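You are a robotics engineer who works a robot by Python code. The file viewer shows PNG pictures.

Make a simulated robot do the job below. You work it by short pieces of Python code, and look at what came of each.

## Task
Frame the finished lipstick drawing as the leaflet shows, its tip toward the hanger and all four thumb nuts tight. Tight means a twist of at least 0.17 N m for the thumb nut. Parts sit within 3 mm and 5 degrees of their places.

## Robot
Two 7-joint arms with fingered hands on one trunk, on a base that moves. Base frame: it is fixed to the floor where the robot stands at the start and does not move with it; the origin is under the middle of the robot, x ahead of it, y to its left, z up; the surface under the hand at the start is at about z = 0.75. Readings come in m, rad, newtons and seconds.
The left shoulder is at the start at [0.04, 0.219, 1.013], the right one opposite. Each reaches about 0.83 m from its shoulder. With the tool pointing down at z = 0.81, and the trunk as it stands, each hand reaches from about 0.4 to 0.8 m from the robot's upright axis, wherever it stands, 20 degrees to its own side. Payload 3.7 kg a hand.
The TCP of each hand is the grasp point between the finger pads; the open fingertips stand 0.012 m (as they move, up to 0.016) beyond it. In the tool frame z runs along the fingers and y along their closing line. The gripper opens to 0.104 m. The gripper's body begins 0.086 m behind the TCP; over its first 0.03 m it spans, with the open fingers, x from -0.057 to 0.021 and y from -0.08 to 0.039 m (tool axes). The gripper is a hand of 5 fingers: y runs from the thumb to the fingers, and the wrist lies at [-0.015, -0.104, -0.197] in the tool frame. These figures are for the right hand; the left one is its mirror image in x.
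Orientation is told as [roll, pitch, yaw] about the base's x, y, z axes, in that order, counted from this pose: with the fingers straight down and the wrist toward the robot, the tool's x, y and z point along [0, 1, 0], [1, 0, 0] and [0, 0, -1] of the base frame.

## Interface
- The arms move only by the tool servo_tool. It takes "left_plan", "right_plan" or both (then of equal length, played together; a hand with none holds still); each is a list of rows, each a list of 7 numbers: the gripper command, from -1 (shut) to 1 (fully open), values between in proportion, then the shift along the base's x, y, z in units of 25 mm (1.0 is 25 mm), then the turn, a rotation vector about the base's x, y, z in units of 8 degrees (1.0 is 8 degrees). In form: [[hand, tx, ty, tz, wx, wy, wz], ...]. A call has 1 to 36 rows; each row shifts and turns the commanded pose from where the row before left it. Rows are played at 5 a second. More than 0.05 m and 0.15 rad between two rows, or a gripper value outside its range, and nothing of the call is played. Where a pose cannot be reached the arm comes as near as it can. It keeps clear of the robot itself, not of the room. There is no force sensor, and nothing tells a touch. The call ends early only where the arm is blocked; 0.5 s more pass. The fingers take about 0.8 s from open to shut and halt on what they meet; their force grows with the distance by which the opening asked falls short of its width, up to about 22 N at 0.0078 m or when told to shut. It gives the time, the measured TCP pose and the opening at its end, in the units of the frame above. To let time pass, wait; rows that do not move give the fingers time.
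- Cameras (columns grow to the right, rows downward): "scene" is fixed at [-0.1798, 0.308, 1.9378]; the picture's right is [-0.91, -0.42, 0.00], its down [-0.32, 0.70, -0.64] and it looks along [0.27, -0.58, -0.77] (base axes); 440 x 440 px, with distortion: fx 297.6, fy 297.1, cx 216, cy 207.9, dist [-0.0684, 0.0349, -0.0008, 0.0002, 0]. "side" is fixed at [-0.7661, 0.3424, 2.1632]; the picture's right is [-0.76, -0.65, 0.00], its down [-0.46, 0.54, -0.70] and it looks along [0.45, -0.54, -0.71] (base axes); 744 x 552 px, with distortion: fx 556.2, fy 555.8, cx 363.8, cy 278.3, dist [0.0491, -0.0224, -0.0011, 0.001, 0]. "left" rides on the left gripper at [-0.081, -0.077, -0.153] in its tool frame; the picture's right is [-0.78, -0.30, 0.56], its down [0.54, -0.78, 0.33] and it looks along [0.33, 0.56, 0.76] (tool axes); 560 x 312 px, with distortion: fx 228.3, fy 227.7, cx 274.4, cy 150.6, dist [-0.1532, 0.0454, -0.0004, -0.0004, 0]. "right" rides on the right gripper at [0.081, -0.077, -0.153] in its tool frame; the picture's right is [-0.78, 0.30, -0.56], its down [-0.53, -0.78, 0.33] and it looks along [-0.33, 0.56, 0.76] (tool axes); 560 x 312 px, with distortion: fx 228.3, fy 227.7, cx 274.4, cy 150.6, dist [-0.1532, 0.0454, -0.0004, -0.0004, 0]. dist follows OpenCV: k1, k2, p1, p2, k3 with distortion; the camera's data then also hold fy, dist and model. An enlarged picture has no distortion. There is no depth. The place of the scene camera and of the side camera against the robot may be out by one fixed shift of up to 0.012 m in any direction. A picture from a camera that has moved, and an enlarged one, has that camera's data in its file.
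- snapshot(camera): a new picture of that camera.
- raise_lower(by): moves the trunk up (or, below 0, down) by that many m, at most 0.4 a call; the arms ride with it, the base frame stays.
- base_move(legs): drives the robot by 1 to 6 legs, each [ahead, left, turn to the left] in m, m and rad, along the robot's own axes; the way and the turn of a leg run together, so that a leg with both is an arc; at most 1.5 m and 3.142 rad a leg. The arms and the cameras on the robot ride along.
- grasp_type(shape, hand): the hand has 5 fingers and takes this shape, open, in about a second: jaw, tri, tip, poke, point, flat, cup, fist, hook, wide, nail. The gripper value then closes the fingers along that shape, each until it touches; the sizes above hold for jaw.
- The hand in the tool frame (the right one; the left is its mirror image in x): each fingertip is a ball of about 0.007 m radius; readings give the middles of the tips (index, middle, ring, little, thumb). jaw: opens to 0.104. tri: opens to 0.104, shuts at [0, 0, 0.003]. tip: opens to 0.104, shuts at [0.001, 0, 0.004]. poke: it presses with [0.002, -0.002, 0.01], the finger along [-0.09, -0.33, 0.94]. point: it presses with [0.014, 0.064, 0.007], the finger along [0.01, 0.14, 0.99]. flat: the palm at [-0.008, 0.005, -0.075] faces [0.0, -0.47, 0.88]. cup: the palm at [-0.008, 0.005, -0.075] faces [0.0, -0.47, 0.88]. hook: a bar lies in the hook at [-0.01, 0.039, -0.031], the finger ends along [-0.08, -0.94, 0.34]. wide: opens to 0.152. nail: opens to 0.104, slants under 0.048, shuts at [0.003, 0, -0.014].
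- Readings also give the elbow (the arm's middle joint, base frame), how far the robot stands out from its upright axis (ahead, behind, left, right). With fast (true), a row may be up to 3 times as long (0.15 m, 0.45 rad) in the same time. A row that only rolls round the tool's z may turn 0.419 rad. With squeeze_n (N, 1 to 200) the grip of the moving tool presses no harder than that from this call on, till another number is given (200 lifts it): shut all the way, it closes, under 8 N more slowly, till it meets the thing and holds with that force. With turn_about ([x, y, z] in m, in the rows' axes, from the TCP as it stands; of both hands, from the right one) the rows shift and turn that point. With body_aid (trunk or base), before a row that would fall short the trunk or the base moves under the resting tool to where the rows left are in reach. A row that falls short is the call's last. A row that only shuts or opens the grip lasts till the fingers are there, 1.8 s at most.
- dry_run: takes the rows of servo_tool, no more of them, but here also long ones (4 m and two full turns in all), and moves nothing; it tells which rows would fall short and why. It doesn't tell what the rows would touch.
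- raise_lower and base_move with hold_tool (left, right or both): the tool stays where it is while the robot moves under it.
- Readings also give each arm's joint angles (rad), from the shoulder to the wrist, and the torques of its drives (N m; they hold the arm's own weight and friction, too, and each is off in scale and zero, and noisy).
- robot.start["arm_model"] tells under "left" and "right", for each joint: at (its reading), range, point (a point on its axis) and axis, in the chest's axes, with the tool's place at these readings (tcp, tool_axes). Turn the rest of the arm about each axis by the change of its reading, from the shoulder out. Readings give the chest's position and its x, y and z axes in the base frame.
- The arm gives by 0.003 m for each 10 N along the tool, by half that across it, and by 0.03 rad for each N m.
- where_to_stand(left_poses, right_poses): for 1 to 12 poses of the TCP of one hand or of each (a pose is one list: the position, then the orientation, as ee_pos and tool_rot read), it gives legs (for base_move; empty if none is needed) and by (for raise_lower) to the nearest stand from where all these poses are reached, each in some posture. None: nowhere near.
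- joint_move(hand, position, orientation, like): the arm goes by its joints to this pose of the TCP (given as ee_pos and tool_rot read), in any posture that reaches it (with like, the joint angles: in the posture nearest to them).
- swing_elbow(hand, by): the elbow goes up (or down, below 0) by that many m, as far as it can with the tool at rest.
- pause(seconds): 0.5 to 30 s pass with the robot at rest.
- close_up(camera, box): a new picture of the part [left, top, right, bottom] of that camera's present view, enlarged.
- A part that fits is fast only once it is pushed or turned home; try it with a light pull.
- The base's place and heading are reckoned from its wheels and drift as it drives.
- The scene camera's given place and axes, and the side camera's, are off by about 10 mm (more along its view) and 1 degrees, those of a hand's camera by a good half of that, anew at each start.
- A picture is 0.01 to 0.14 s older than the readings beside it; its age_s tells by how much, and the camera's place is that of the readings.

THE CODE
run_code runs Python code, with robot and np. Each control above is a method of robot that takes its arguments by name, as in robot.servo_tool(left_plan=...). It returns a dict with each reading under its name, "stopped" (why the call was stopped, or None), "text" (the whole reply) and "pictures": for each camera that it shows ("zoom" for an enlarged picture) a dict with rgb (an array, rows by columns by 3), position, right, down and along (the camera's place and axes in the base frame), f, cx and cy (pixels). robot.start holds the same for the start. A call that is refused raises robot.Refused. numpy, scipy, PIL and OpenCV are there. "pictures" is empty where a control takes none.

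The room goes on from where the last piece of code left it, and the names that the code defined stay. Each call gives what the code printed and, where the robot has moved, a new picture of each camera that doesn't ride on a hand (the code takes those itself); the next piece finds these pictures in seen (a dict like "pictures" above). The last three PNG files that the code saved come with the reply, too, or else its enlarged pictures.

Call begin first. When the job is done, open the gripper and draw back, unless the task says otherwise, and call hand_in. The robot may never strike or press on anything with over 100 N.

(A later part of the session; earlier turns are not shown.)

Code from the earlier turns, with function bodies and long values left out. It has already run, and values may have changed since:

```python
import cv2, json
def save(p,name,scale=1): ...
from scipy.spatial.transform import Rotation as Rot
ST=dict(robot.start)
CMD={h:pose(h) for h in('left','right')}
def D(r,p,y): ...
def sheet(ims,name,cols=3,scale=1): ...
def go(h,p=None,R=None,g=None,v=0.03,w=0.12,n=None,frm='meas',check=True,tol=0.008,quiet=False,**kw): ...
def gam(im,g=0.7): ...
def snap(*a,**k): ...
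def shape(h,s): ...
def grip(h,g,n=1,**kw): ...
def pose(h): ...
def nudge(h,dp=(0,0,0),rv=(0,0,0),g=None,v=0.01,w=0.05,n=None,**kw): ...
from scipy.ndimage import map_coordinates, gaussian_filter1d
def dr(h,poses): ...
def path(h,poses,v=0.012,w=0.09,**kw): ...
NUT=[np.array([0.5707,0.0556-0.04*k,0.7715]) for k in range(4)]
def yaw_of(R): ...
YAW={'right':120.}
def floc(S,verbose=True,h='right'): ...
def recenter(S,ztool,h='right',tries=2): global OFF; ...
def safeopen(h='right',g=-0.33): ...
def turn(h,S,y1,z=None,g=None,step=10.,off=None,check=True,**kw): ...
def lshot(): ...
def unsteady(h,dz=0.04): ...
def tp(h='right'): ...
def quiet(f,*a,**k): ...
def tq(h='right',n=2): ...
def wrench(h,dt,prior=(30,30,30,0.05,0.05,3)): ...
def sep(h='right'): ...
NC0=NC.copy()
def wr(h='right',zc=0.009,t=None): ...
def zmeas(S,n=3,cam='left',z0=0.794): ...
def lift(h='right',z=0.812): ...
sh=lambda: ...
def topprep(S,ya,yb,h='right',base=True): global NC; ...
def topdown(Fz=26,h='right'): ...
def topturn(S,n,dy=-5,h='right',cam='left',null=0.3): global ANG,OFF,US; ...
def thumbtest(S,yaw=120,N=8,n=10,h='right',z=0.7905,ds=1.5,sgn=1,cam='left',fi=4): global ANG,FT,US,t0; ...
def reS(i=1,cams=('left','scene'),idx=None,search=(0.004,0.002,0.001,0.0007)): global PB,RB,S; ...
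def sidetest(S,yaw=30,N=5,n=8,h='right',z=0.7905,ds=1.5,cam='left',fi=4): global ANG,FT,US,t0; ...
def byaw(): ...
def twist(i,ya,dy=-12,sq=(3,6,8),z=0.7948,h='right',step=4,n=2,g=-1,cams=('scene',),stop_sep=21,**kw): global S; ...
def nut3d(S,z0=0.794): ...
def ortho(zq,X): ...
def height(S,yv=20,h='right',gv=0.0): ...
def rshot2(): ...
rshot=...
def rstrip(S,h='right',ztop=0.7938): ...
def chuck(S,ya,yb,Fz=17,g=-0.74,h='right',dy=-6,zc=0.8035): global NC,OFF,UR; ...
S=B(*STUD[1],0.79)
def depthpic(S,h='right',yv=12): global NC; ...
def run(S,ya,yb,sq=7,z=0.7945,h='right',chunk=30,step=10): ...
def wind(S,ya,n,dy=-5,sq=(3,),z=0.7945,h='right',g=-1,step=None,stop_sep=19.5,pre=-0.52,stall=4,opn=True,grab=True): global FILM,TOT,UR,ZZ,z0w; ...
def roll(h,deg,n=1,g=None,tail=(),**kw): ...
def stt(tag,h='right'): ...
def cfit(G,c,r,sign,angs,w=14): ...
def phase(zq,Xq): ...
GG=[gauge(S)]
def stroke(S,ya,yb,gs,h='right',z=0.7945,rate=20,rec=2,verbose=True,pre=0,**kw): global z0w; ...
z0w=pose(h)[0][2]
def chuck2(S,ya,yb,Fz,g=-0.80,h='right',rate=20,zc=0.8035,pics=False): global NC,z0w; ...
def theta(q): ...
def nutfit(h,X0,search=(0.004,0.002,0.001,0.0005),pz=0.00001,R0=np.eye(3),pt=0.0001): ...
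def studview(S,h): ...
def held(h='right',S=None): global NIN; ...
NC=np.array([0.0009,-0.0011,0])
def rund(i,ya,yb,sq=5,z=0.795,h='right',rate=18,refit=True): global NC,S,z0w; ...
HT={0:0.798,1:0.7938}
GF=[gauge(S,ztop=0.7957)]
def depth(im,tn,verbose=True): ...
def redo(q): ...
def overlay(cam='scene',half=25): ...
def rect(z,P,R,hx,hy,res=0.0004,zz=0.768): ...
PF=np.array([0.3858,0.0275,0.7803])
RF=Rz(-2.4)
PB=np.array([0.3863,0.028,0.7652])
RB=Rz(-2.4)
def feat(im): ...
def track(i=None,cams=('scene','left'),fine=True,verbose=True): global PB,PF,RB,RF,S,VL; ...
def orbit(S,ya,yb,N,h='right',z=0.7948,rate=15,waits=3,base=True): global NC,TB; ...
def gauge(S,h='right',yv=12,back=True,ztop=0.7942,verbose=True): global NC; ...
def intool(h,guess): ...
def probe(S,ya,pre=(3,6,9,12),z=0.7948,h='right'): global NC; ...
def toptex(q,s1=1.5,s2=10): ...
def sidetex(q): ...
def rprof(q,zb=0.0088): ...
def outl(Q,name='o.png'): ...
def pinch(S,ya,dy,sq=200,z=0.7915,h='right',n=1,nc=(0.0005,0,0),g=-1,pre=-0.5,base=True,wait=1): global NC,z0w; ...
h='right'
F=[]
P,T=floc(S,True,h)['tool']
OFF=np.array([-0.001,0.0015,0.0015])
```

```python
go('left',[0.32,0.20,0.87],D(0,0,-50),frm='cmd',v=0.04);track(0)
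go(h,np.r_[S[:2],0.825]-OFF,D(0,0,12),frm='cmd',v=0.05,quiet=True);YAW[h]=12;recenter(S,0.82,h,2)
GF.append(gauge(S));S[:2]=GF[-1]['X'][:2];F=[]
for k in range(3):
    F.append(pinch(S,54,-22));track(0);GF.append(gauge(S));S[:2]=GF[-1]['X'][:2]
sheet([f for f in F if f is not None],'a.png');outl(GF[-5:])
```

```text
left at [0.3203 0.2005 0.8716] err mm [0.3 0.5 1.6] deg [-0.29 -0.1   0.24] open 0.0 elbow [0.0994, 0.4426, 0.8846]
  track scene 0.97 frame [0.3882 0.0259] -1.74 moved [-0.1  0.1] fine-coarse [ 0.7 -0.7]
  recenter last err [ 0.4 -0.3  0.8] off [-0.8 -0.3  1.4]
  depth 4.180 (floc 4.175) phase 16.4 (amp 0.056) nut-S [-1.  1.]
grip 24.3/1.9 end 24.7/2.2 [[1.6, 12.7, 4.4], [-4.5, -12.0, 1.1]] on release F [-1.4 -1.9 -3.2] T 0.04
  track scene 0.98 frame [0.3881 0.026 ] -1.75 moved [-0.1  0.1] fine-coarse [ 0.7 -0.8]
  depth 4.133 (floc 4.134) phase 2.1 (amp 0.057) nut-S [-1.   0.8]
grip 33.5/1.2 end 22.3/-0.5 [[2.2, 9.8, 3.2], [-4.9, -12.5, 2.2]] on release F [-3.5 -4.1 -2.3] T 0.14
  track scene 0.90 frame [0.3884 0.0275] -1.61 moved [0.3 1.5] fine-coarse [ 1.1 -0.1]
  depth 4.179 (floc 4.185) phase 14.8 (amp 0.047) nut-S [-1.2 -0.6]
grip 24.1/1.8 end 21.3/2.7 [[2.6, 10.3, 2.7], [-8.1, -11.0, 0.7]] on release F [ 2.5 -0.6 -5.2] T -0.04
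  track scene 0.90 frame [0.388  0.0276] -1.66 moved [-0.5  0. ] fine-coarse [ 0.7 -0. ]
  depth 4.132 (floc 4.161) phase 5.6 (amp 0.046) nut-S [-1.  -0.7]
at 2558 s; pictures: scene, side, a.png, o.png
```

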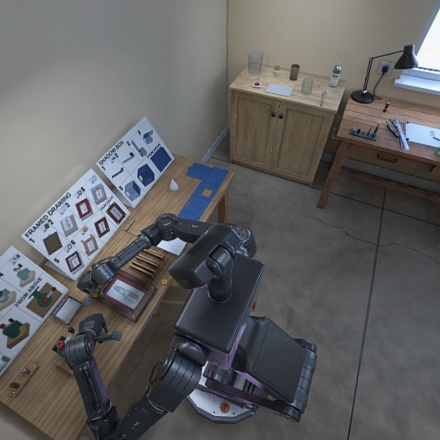

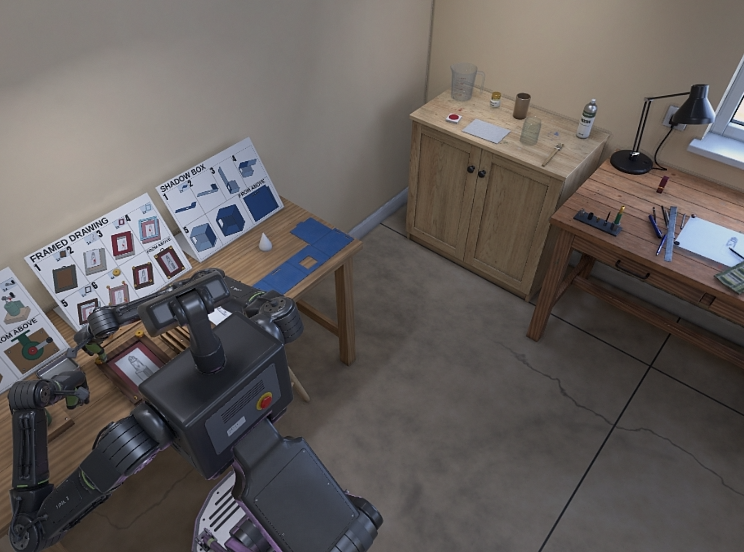

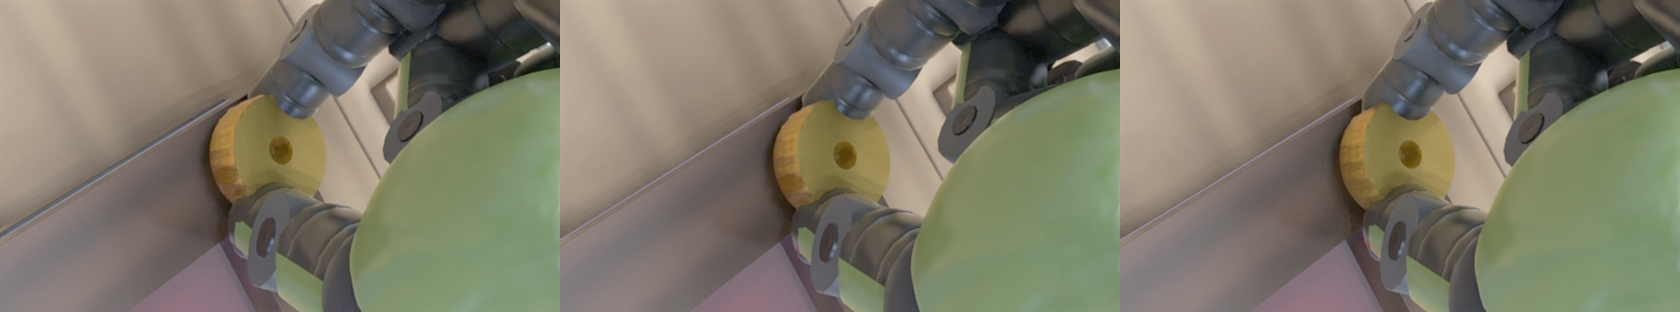

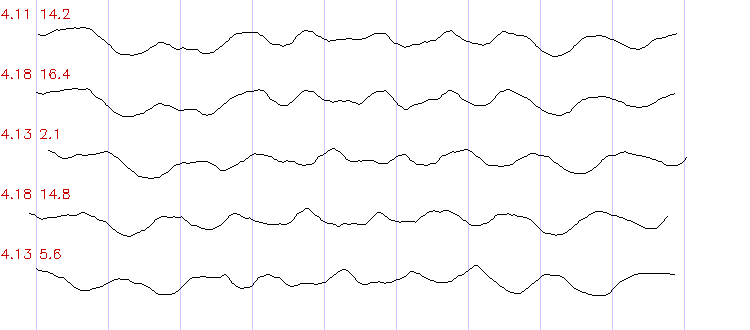

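```python
nudge(h,(0,0,0.015),quiet=True,v=0.02);shape(h,'tri');quiet(grip,h,-0.42);F=[]
def tp3(h='right'): return (np.array(ST[h+'_fingertips'])[[0,1,4]]*1000).round(1).tolist()
def pinch(S,ya,dy,sq=200,z=0.7915,h='right',n=1,nc=(0.0005,0,0),g=-1,pre=-0.5,wait=1,load=0,lim=0.0035):
    global NC,z0w
    NC=np.array(nc,float)
    if CMD[h][0][2]+OFF[2]<0.811: nudge(h,(0,0,0.812-OFF[2]-CMD[h][0][2]),v=0.02,quiet=True)
    quiet(turn,h,S,ya,step=20,fast=True,g=-0.42)
    go(h,np.r_[S[:2],0.799]-OFF-CMD[h][1]@NC,CMD[h][1],frm='cmd',v=0.015,quiet=True);quiet(recenter,S,0.799,h,2)
    nudge(h,(0,0,max(z,0.7945)-0.799),v=0.008,quiet=True);quiet(recenter,S,max(z,0.7945),h,2);z0w=pose(h)[0][2]-max(z,0.7945)
    quiet(grip,h,pre,squeeze_n=sq)
    if z<0.7945: nudge(h,(0,0,z-0.7945),v=0.006,quiet=True,tol=0.02)
    zz=lambda:(pose(h)[0][2]-z0w);s='z %.4f '%zz()
    quiet(grip,h,g,n=wait);s+='grip %.1f z %.4f %s'%(sep(h),zz(),tp3(h));im=None
    if zz()<0.7945+lim:
        roll(h,dy,n);s+='\n   end %.1f z %.4f %s'%(sep(h),zz(),tp3(h));t1=np.array(ST[h+'_joint torques']);im=rshot() if h=='right' else None
        if zz()>0.798: nudge(h,(0,0,zz()-CMD[h][0][2]-OFF[2]+0.002),v=0.01,quiet=True,tol=0.03)
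        quiet(grip,h,-0.42);t2=np.array(ST[h+'_joint torques']);w=wrench(h,t1-t2)[0];s+=' rel F %s T %.2f'%(w[:3].round(1),w[5])
    else: nudge(h,(0,0,zz()-CMD[h][0][2]-OFF[2]+0.002),v=0.01,quiet=True,tol=0.03);quiet(grip,h,-0.42)
    print(s);nudge(h,(0,0,0.012),v=0.01,quiet=True,tol=0.02);return im
for sq in (7,11,16):
    F.append(pinch(S,70,-60,sq=sq,z=0.7925,n=3,nc=(0,0,0)));track(0);GF.append(gauge(S));S[:2]=GF[-1]['X'][:2]
sheet([f for f in F if f is not None],'a.png');outl(GF[-5:])
```

```text
z 0.7938 grip 25.0 z 0.7952 [[9.6, 8.0, 4.4], [-9.3, 13.7, 4.0], [-0.2, -17.0, 3.8]]
   end 18.4 z 0.7953 [[9.3, 7.0, 4.1], [-7.4, 13.1, 5.5], [1.7, -11.4, 2.8]] rel F [-1.3 -4.5 -0.8] T -0.04
  track scene 0.92 frame [0.3876 0.0271] -1.99 moved [-0.4 -0.4] fine-coarse [ 0.4 -0.1]
  depth 4.086 (floc 4.086) phase 15.0 (amp 0.053) nut-S [-1.2 -0.7]
z 0.7920 grip 26.0 z 0.7919 [[8.8, 12.5, 4.6], [-9.3, 12.0, 4.8], [0.4, -13.5, 2.2]]
   end 21.5 z 0.7922 [[8.5, 9.1, 2.8], [-9.3, 12.0, 4.8], [-3.2, -12.4, 2.3]] rel F [-1.8 -0.8  0.2] T -0.11
  track scene 0.92 frame [0.3884 0.0267] -2.35 moved [ 0.8 -0.5] fine-coarse [ 0.8 -0.1]
  depth 4.047 (floc 4.053) phase 11.1 (amp 0.048) nut-S [-1.1 -0.7]
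z 0.7929 grip 20.3 z 0.7927 [[10.1, 7.8, 3.8], [-10.3, 11.4, 3.5], [1.3, -12.5, 3.3]]
   end 2.1 z 0.7945 [[7.6, 0.4, 1.0], [-8.3, 16.5, 5.3], [-1.2, -1.7, -0.1]] rel F [ 0.2 -5.2 -1.2] T 0.09
  track scene 0.91 frame [0.3903 0.0153] -8.52 moved [  1.9 -11.4] fine-coarse [ 1.2 -0.3]
  depth 4.118 (floc 4.135) phase 8.1 (amp 0.047) nut-S [-1.2 -0.5]
at 2604 s; pictures: scene, side, a.png, o.png
```

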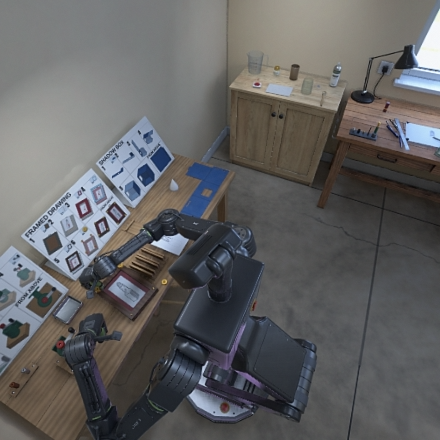

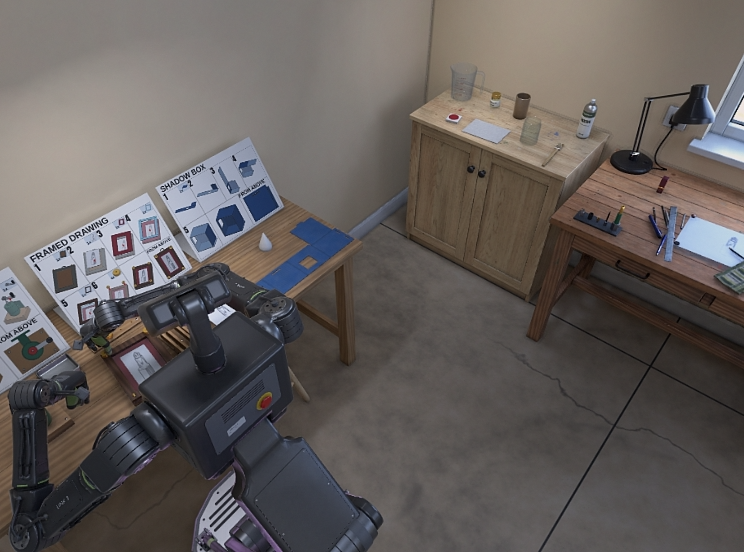

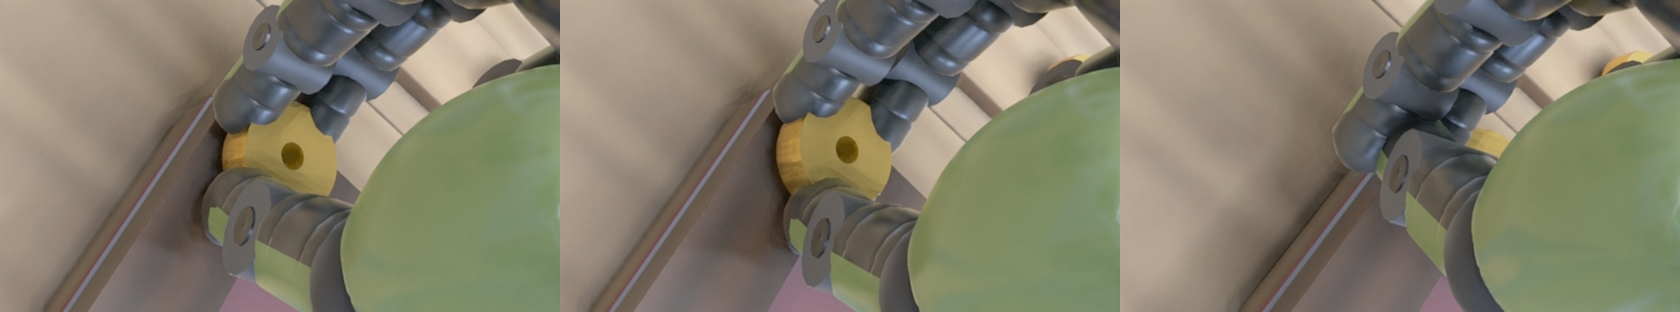

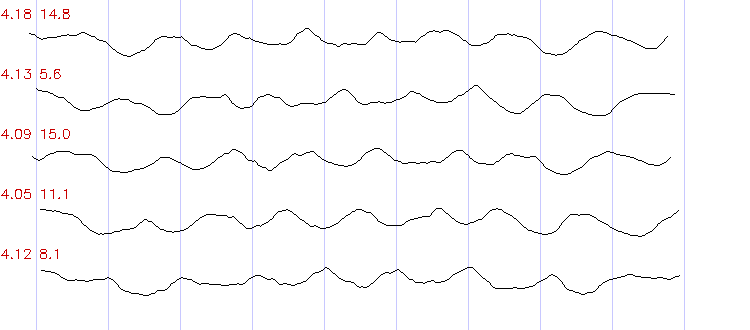

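```python
def drag(i,goal,yaw,h='right'):
    global NC
    track(i);NC=NC0.copy()
    if CMD[h][0][2]+OFF[2]<0.811: nudge(h,(0,0,0.812-OFF[2]-CMD[h][0][2]),v=0.02,quiet=True)
    quiet(turn,h,S,yaw,step=20,fast=True,g=-0.4);go(h,np.r_[S[:2],0.799]-OFF,CMD[h][1],frm='cmd',v=0.015,quiet=True);quiet(recenter,S,0.799,h,2);nudge(h,(0,0,-0.004),quiet=True)
    quiet(grip,h,-0.52,squeeze_n=3);quiet(grip,h,-1);print('sep',sep(h));d=np.r_[(goal-S)[:2],0];nudge(h,d*(1+0.002/np.linalg.norm(d)),v=0.003,quiet=True);quiet(safeopen,h,-0.4);nudge(h,(0,0,0.018),v=0.015,quiet=True);track(i)
drag(0,np.array([0.4855,0.084,0.79]),100)
save({'rgb':overlay('scene')},'a.png',1.5)
```

```text
track scene 0.91 frame [0.3905 0.0152] -8.50 moved [ 0.2 -0.1] fine-coarse [ 1.4 -0.3]
sep 32.9
  track scene 0.86 frame [0.3883 0.0232] -4.13 moved [-2.2  8. ] fine-coarse [ 1.1 -0.3]
at 2614 s; pictures: scene, side, a.png
```

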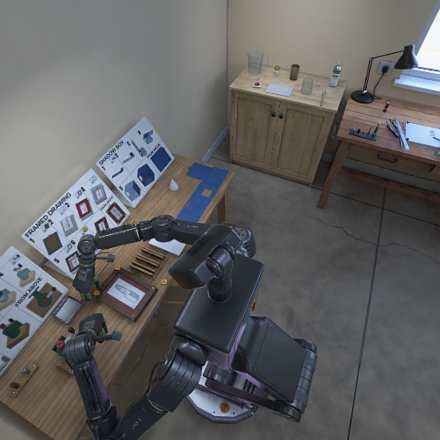

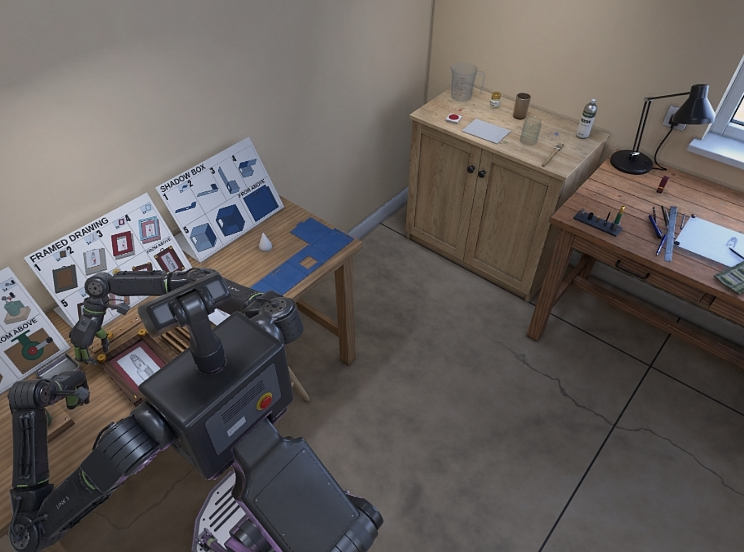

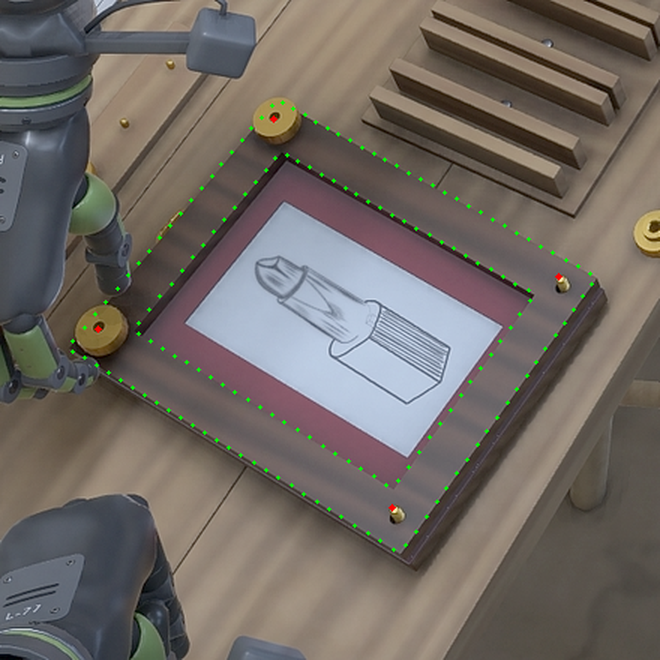

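```python
reS(2,('left','scene'),(2,3),(0.0015,0.001,0.0007));print('rel',(RF.T@(PB-PF)*1000).round(2),byaw()-np.degrees(np.arctan2(RF[1,0],RF[0,0])));SNL=S.copy();A=[studview(S,'left')]
go('left',[0.42,0.235,0.96],D(0,0,-50),frm='cmd',v=0.04)
N4=NUT[1].copy();NC=NC0.copy()
go(h,np.r_[N4[:2],0.825]-OFF,D(0,0,10),frm='cmd',g=-0.25,v=0.04,w=0.14);YAW[h]=10
dr(h,[(np.r_[S[:2],0.815],D(0,0,160)),(np.r_[S[:2],0.795],D(0,0,175)),(np.r_[S[:2],0.795],D(0,0,20))])
go(h,np.r_[N4[:2],0.793]-OFF,D(0,0,10),frm='cmd',v=0.02)
X,R_,P,T,im=nutfit(h,N4);print('nut',X,'tool',P,'in tool',(T.T@(X-P)*1000).round(1))
nudge(h,np.r_[(X-T@NC-P)[:2],0.783-P[2]],quiet=True);X,R_,P,T,im=nutfit(h,N4);print('nut',X,'tool',P,'in tool',(T.T@(X-P)*1000).round(1))
t0=tq(h,1);nudge(h,np.r_[(X-T@NC-P)[:2],0.7716-P[2]],quiet=True,v=0.006);X,R_,P,T,im=nutfit(h,N4);print('nut',X,'tool',P,'in tool',(T.T@(X-P)*1000).round(1),wrench(h,tq(h,1)-t0)[0][:3].round(1))
sheet(A+[im,snap('left')],'a.png')
```

```text
board [0.387  0.0219] yaw -4.37 frame [0.3883 0.0232] -4.14 S [0.2974 0.096  0.79  ]
rel [ -1.15  -1.35 -14.89] 0.0
left at [0.4203 0.2336 0.9598] err mm [ 0.3 -1.4 -0.2] deg [-0.18  0.22  0.18] open 0.0 elbow [0.1866, 0.4254, 0.9514]
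right at [0.5716 0.0149 0.8251] err mm [0.1 0.  0.3] deg [-0.19  0.08 -0.4 ] open 0.0371 elbow [0.2896, -0.2509, 1.0289]
30 every row is in reach
right fingertips at the last pose, as now bent (base frame): [[0.322, 0.112, 0.791], [0.327, 0.096, 0.791], [0.301, 0.069, 0.851], [0.304, 0.058, 0.857], [0.273, 0.085, 0.792]]
right at [0.571  0.0146 0.7929] err mm [-0.5 -0.3  0.1] deg [-0.23 -0.04 -0.29] open 0.0371 elbow [0.2908, -0.2519, 1.0109]
nut [0.5712 0.0152 0.7715] tool [0.5713 0.0151 0.7935] in tool [ 0.2 -0.  22. ]
nut [0.5709 0.0153 0.7715] tool [0.5708 0.0153 0.783 ] in tool [ 0.   0.2 11.5]
nut [0.5709 0.0153 0.7715] tool [0.5706 0.0148 0.7721] in tool [0.4 0.3 0.6] [-0.5 -0.2  0.9]
at 2622 s; pictures: scene, side, a.png
```

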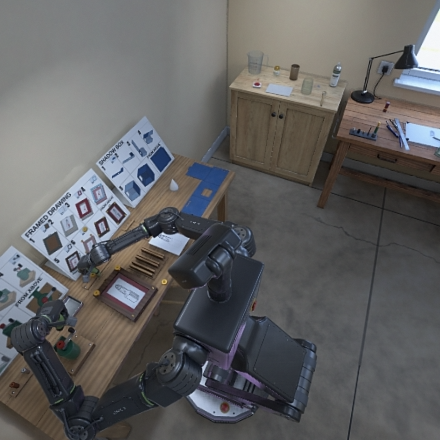

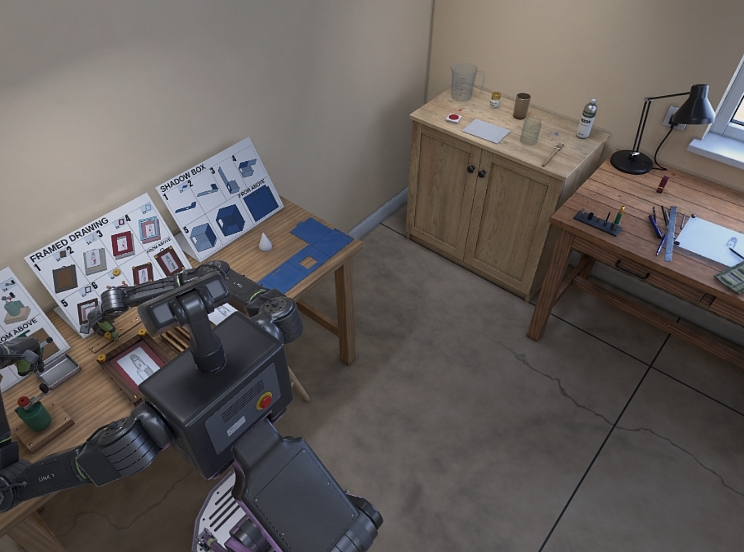

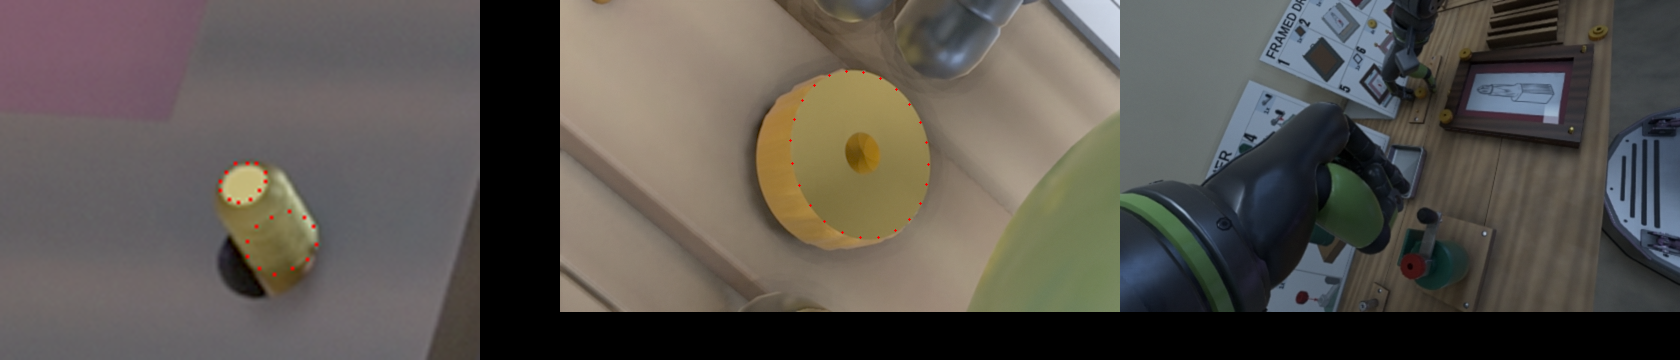

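```python
RELB=(np.r_[(RF.T@(PB-PF))[:2],0],byaw()*0+np.degrees(np.arctan2(RB[1,0],RB[0,0])-np.arctan2(RF[1,0],RF[0,0])));print(RELB)
nudge(h,(0,0,-0.0005),quiet=True,v=0.004)
quiet(grip,h,-0.5,squeeze_n=3);quiet(grip,h,-1,n=2);print('sep',sep(h),ST['time_s']);F=[rshot()]
NIN=np.array([0.,0.0003,0.0003])
if 28<sep(h)<38:
    path(h,[(CMD[h][0]+[0,0,0.010],CMD[h][1])],v=0.004);X,R_,Bt,im,br=held(h);F.append(im)
    if br>0.6 and 27<sep(h)<38:
        p=CMD[h][0];R1=D(0,0,150);path(h,[(np.r_[p[:2],0.817-OFF[2]],CMD[h][1]),(np.r_[0.42,0.03,0.817]-OFF,D(0,0,70)),(np.r_[S[:2],0.813]-OFF,R1)],v=0.016,w=0.14);YAW[h]=150
        X,R_,Bt,im,br=held(h,S);F+=[im,lshot()]
sheet(F,'a.png',cols=2,scale=1.3)
```

```text
(array([-0.0012, -0.0014,  0.    ]), np.float64(-0.22975106297147915))
sep 31.700000000000003 2624.5
right 3 rows; at [0.5712 0.0145 0.7802] err [-0.3 -0.9 -0.1] [-0.23 -0.04 -0.29] open 0.0172 elbow [0.2878, -0.2492, 1.0066]
  t 2625.4 sep 31.7 brass 1.00 in tool [ 0.7  0.1 -0.2] tilt [ 1.4 -0.6] top z 0.7818 
right 23 rows; at [0.2963 0.0926 0.8142] err [-1.8 -2.7  1.4] [ 0.33 -0.12  0.09] open 0.0171 elbow [0.2923, -0.2218, 1.0021]
  t 2630.5 sep 31.7 brass 1.00 in tool [ 0.9  0.  -0.5] tilt [-0.9  1.1] top z 0.8149 bottom-stud [-2.2 -2.7 11.2]
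at 2630 s; pictures: scene, side, a.png
```

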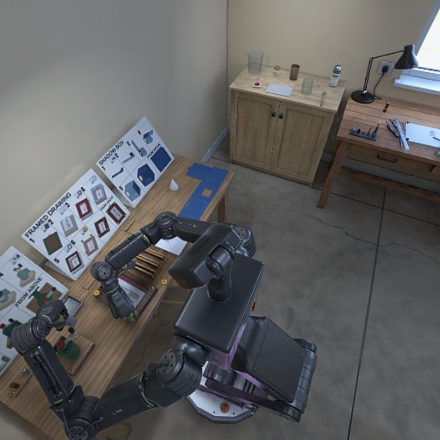

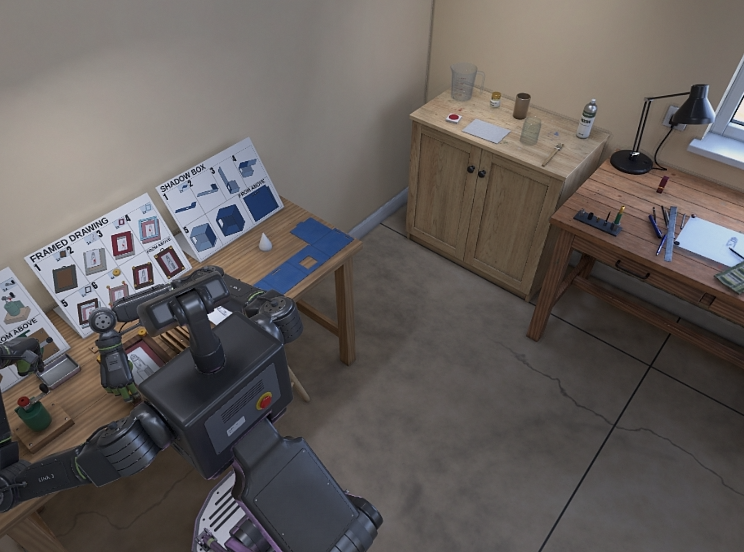

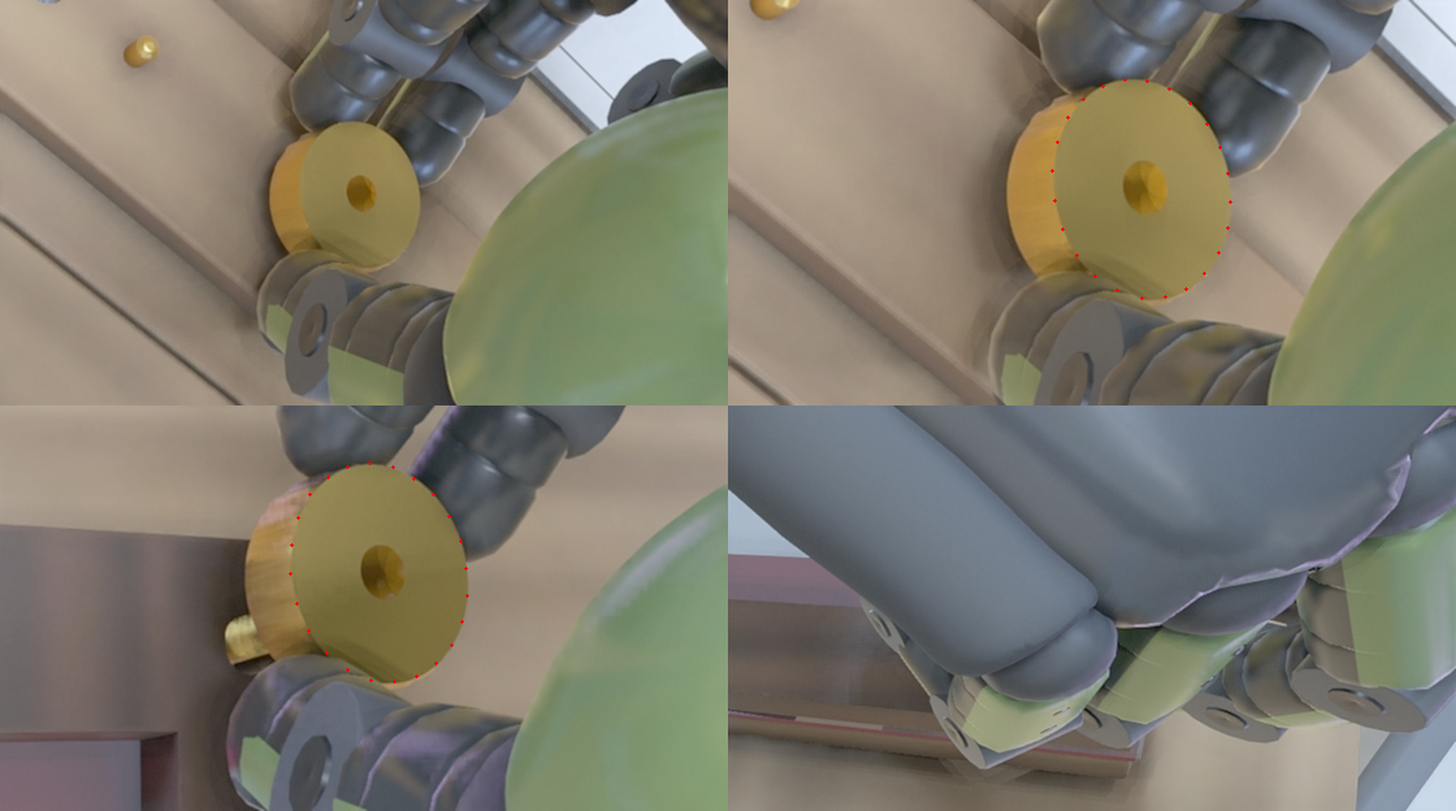

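```python
def seatnut(h='right'):
    global X,R_,Bt,im,br
    for dz in (0.005,0.0022,0.0008):
        e=S-Bt;nudge(h,(e[0],e[1],e[2]+dz),quiet=True,v=0.006);X,R_,Bt,im,br=held(h,S)
    F=[im]
    if np.abs(Bt-S)[:2].max()<0.0009:
        t0=tq(h,0)
        for i in range(5):
            e=S-Bt;nudge(h,(e[0]*0.5,e[1]*0.5,-0.0016),quiet=True,v=0.004);X,R_,Bt,im,br=held(h,S);w=wrench(h,tq(h,0)-t0)[0][:3];print('    F',w.round(1))
            if X[2]<0.7992 or np.abs(R_[:2,2]).max()>0.1: break
        F+=[im]
    return F
F=seatnut();sheet(F,'a.png',cols=2,scale=1.3)
```

```text
t 2631.1 sep 31.7 brass 1.00 in tool [ 1.  -0.1 -0.8] tilt [-1.1  1.2] top z 0.8086 bottom-stud [ 1.1 -0.3  4.9]
  t 2631.9 sep 31.7 brass 1.00 in tool [ 1.1 -0.2 -0.9] tilt [-1.   1.2] top z 0.8059 bottom-stud [0.  0.8 2.2]
  t 2632.4 sep 31.7 brass 1.00 in tool [ 1.2 -0.3 -1. ] tilt [-1.1  1.2] top z 0.8064 bottom-stud [ 0.9 -0.9  2.7]
at 2632 s; pictures: scene, side, a.png
```

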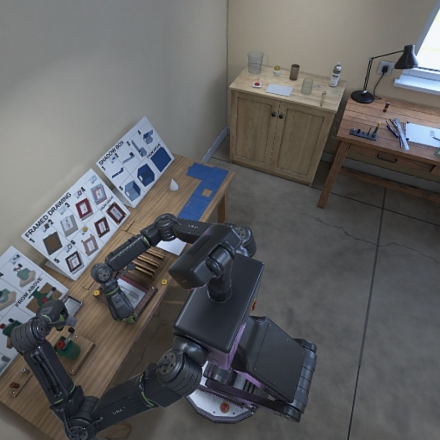

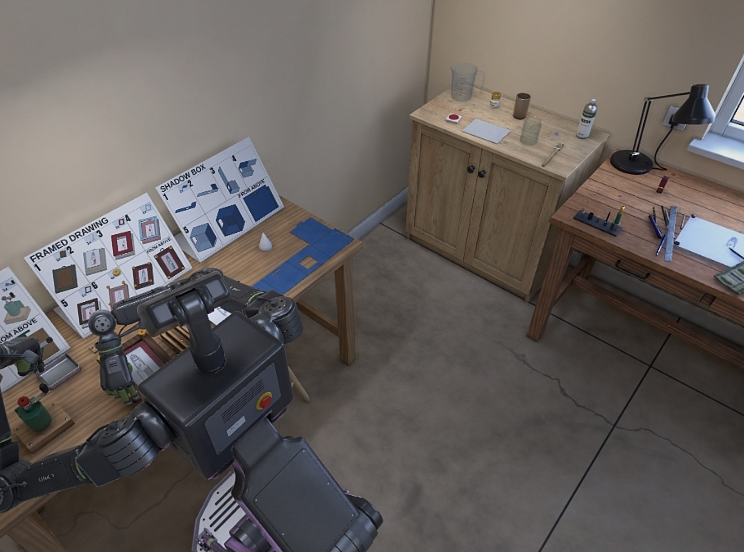

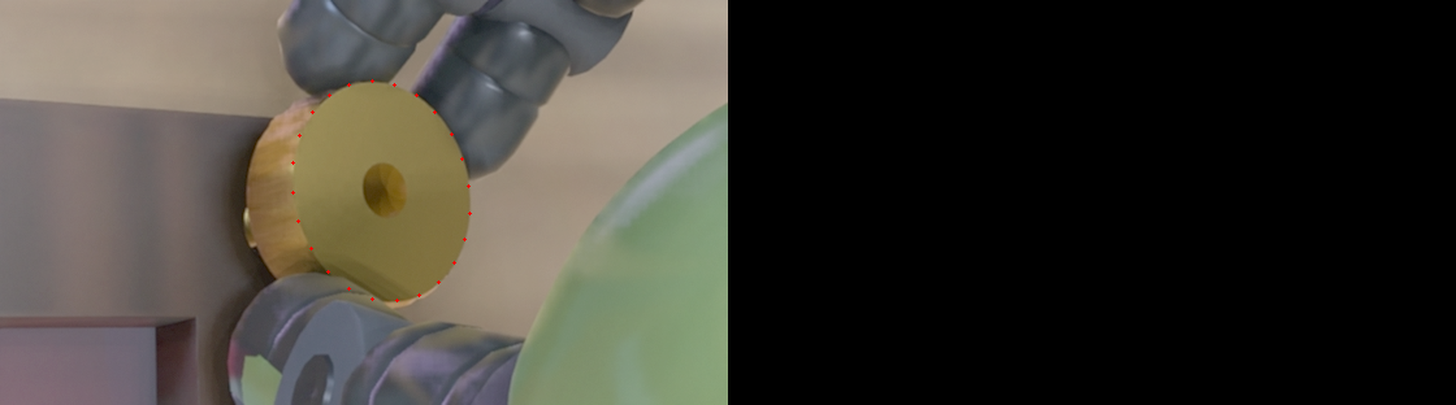

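```python
t0=tq(h,0)
for i in range(8):
    e=S-Bt;ok=np.abs(e[:2]).max()<0.001 or e[2]>0.001;nudge(h,(e[0]*0.5,e[1]*0.5,-0.0014 if (ok or e[2]<-0.002) else 0),quiet=True,v=0.004);X,R_,Bt,im,br=held(h,S);w=wrench(h,tq(h,0)-t0)[0][:3];print('    F',w.round(1),'read',((pose(h)[0]-S)*1000).round(1))
    if X[2]<0.7992 or np.abs(R_[:2,2]).max()>0.1 or NIN[2]<-0.0028: break
sheet([im,lshot()],'a.png',cols=2,scale=1.3)
```

```text
t 2632.8 sep 31.7 brass 1.00 in tool [ 1.1 -0.2 -0.9] tilt [-1.1  1.3] top z 0.8037 bottom-stud [ 0.4  0.1 -0. ]
    F [-0.5  0.1 -0.6] read [ 2.2  0.4 11. ]
  t 2633.6 sep 31.7 brass 1.00 in tool [ 1.1 -0.2 -0.9] tilt [-1.2  1.3] top z 0.8014 bottom-stud [-0.3 -0.6 -2.3]
    F [-0.2 -0.  -0.5] read [ 1.4 -1.1  9.8]
  t 2634.4 sep 31.7 brass 1.00 in tool [ 1.3 -0.3 -0.8] tilt [-2.1  1.6] top z 0.7998 bottom-stud [ 0.  -0.4 -3.9]
    F [-0.6  0.9 -0.5] read [ 0.9 -0.7  8.2]
  t 2634.9 sep 31.7 brass 1.00 in tool [ 2.  -0.5 -0.9] tilt [0.1 0.2] top z 0.7986 bottom-stud [ 0.3 -0.5 -5.1]
    F [-0.9  1.9 -0.6] read [ 0.5 -0.8  7.8]
at 2635 s; pictures: scene, side, a.png
```

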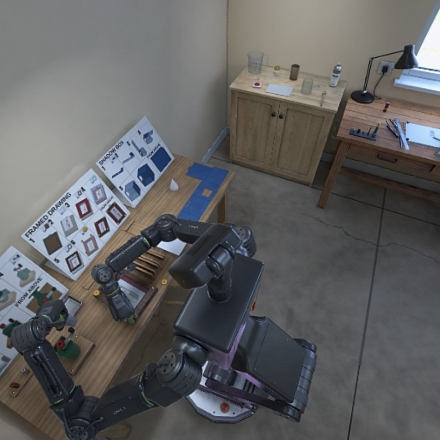

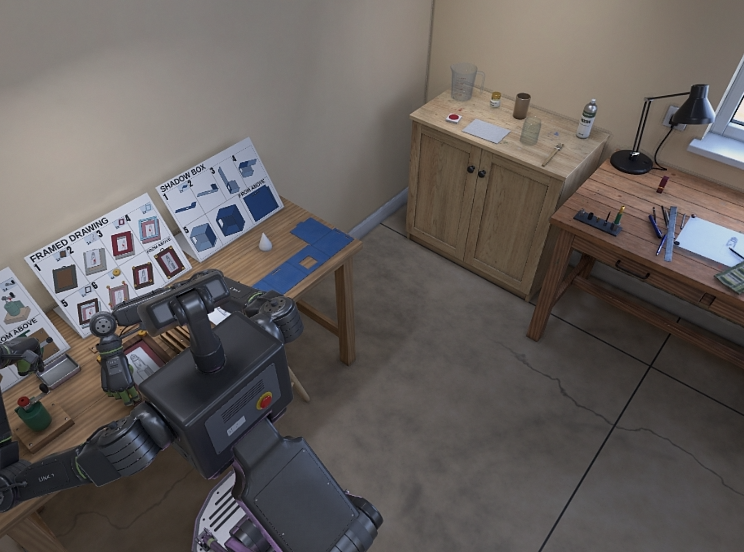

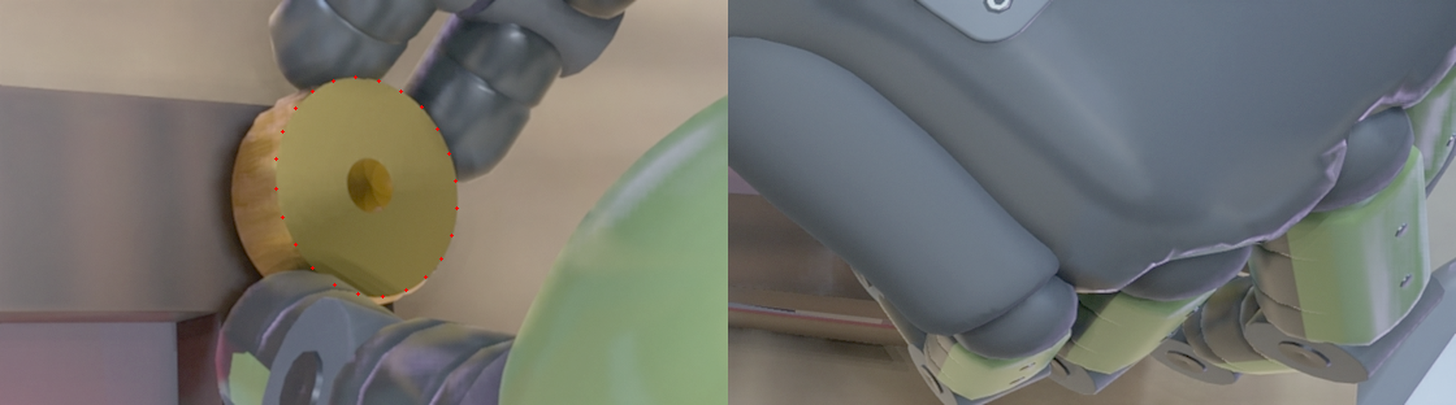

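```python
def cnut(top,z,h='right',tries=2):
    global OFF
    for i in range(tries):
        X,R_,P,T,im=nutfit(h,np.r_[S[:2],top],search=(0.003,0.002,0.001,0.0005));S[:2]=X[:2];e=np.r_[S[:2],z]-T@NC-P
        if np.abs(e).max()<0.0006: break
        nudge(h,e*0.9,quiet=True,v=0.004)
    OFF=np.r_[S[:2],z]-CMD[h][1]@NC-CMD[h][0];return e
def rund(i,ya,yb,sq=4,z=0.795,h='right',rate=14):
    global NC,z0w,S
    NC=NC0.copy()
    if abs(ya-YAW[h])>0.1: quiet(turn,h,S,ya,step=22,fast=True)
    go(h,np.r_[S[:2],z]-OFF-CMD[h][1]@NC,CMD[h][1],frm='cmd',v=0.015,quiet=True);e=cnut(HT[i],z,h);z0w=pose(h)[0][2]
    quiet(grip,h,-0.52,squeeze_n=sq);quiet(grip,h,-1,n=1);s='err %s grip %.1f/%.1f'%((e*1000).round(1),sep(h),(pose(h)[0][2]-z0w)*1000)
    if pose(h)[0][2]-z0w<0.003 and sep(h)>24:
        quiet(turn,h,S,yb,step=rate,fast=True,check=False);s+=' end %.1f/%.1f'%(sep(h),(pose(h)[0][2]-z0w)*1000);HT[i]=max(0.7942,HT[i]-abs(ya-yb)/450/1000*0.9)
    quiet(safeopen,h,-0.4);P0=PF.copy();S0=S.copy();track(i,verbose=False)
    if np.linalg.norm(S-S0)<0.0025: S=S0
    print(s,'board',PF[:2].round(4),'%.2f'%byaw(),'HT %.4f'%HT[i])
NC=np.array([0.001,-0.0003,0]);P,T=floc(S,False,h)['tool'];OFF=P-CMD[h][0]
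quiet(turn,h,S,25,step=14,fast=True);print('sep',sep(h));quiet(safeopen,h,-0.4);HT[2]=0.7983
for k in range(5): rund(2,175,20,z=max(0.7948,HT[2]-0.001))
sheet([rshot(),overlay('scene')],'a.png',cols=2,scale=1.3)
```

```text
sep 31.700000000000003
err [ 0.9 -1.8  2.4] grip 32.2/-0.1 end 34.2/1.0 board [0.3879 0.0235] -4.19 HT 0.7980
err [-0.   0.8  0.3] grip 32.6/-0.3 end 30.9/0.5 board [0.3881 0.0237] -4.35 HT 0.7977
err [-0.4  0.1 -0.1] grip 32.4/-0.2 end 32.4/-0.1 board [0.3881 0.0237] -4.37 HT 0.7974
err [-0.4 -0.3  0.7] grip 31.3/-0.1 end 32.2/0.6 board [0.3881 0.0237] -4.38 HT 0.7971
err [-0.1 -0.4 -0.2] grip 30.7/-0.1 end 30.9/0.4 board [0.3882 0.0237] -4.35 HT 0.7967
at 2688 s; pictures: scene, side, a.png
```

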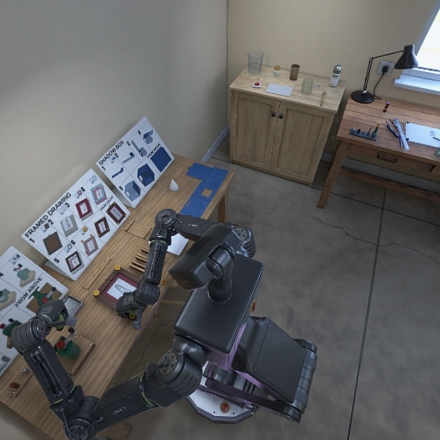

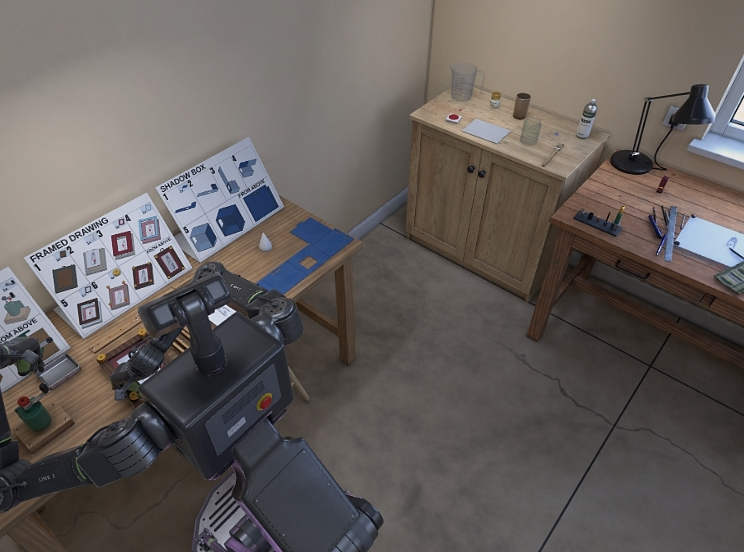

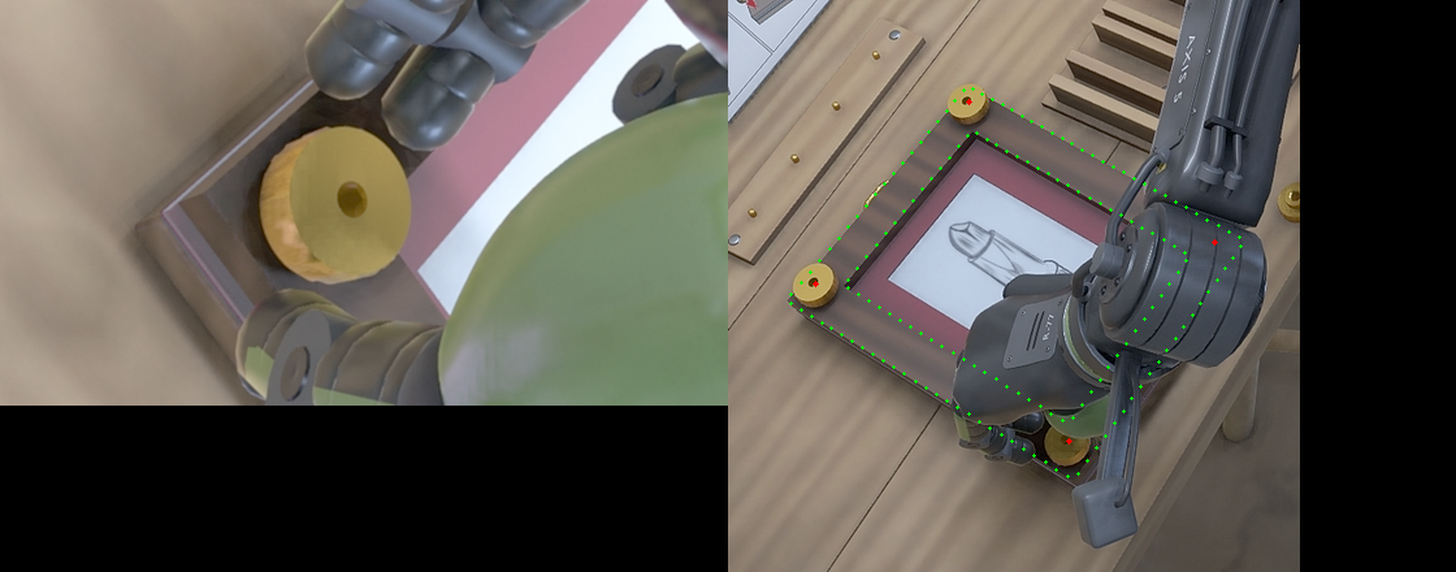

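```python
for k in range(2): rund(2,175,20,z=max(0.7946,HT[2]-0.001))
GN=[gauge(S,ztop=HT[2])]
for k in range(2):
    rund(2,175,20,z=0.7946);GN.append(gauge(S,ztop=HT[2]))
sheet([q['im'] for q in GN]+[gam(GN[-1]['zq']['rgb'],0.8)],'a.png',cols=4)
```

```text
err [ 0.1  0.3 -0.4] grip 31.0/-0.6 end 31.0/-0.5 board [0.3884 0.0234] -4.30 HT 0.7964
err [-0.2  0.3  0.4] grip 31.9/0.6 end 32.8/0.6 board [0.3885 0.0232] -4.23 HT 0.7961
  depth 4.745 (floc 4.733) phase 16.5 (amp 0.104) nut-S [-0.4  0.3]
err [-0.1  0.5 -0. ] grip 32.4/0.0 end 32.4/1.1 board [0.3885 0.0231] -4.25 HT 0.7958
Traceback (most recent call last):
  File "code293", line 4, in <module>
    rund(2,175,20,z=0.7946);GN.append(gauge(S,ztop=HT[2]))
                                      ~~~~~^^^^^^^^^^^^^^
  File "code275", line 4, in gauge
    if CMD[h][0][2]+OFF[2]<0.811: nudge(h,(0,0,0.813-OFF[2]-CMD[h][0][2]),v=0.02,quiet=True)
                                  ~~~~~^^^^^^^^^^^^^^^^^^^^^^^^^^^^^^^^^^^^^^^^^^^^^^^^^^^^^
  File "code29", line 3, in nudge
    p0,R0_=CMD[h];return go(h,p0+np.array(dp,float),Rot.from_rotvec(np.radians(rv)).as_matrix()@R0_,g=g,v=v,w=w,n=n,frm='cmd',**kw)
                         ~~^^^^^^^^^^^^^^^^^^^^^^^^^^^^^^^^^^^^^^^^^^^^^^^^^^^^^^^^^^^^^^^^^^^^^^^^^^^^^^^^^^^^^^^^^^^^^^^^^^^^^^^^
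  File "code17", line 16, in go
    if np.linalg.norm(e)>tol or np.linalg.norm(er)>3: raise Halt('short: '+r['text'][:300])
                                                      ^^^^^^^^^^^^^^^^^^^^^^^^^^^^^^^^^^^^^
Halt: short: time_s: 2723.0
left_ee_pos: [0.4236, 0.2321, 0.9613]
left_tool_rot: [0.001, -0.003, -0.871]
left_opening: 0.0
left_shape: poke
left_fingertips: [[-0.0022, 0.0007, 0.0032], [0.0084, -0.004, -0.047], [0.0246, -0.0063, -0.055], [0.0369, -0.0081, -0.061], [-0.0063, -0.0031, -0.0413]]
left_joint angles:
at 2723 s; pictures: scene, side, 9437_zoom.png, 9439_zoom.png, 9441_zoom.png
```

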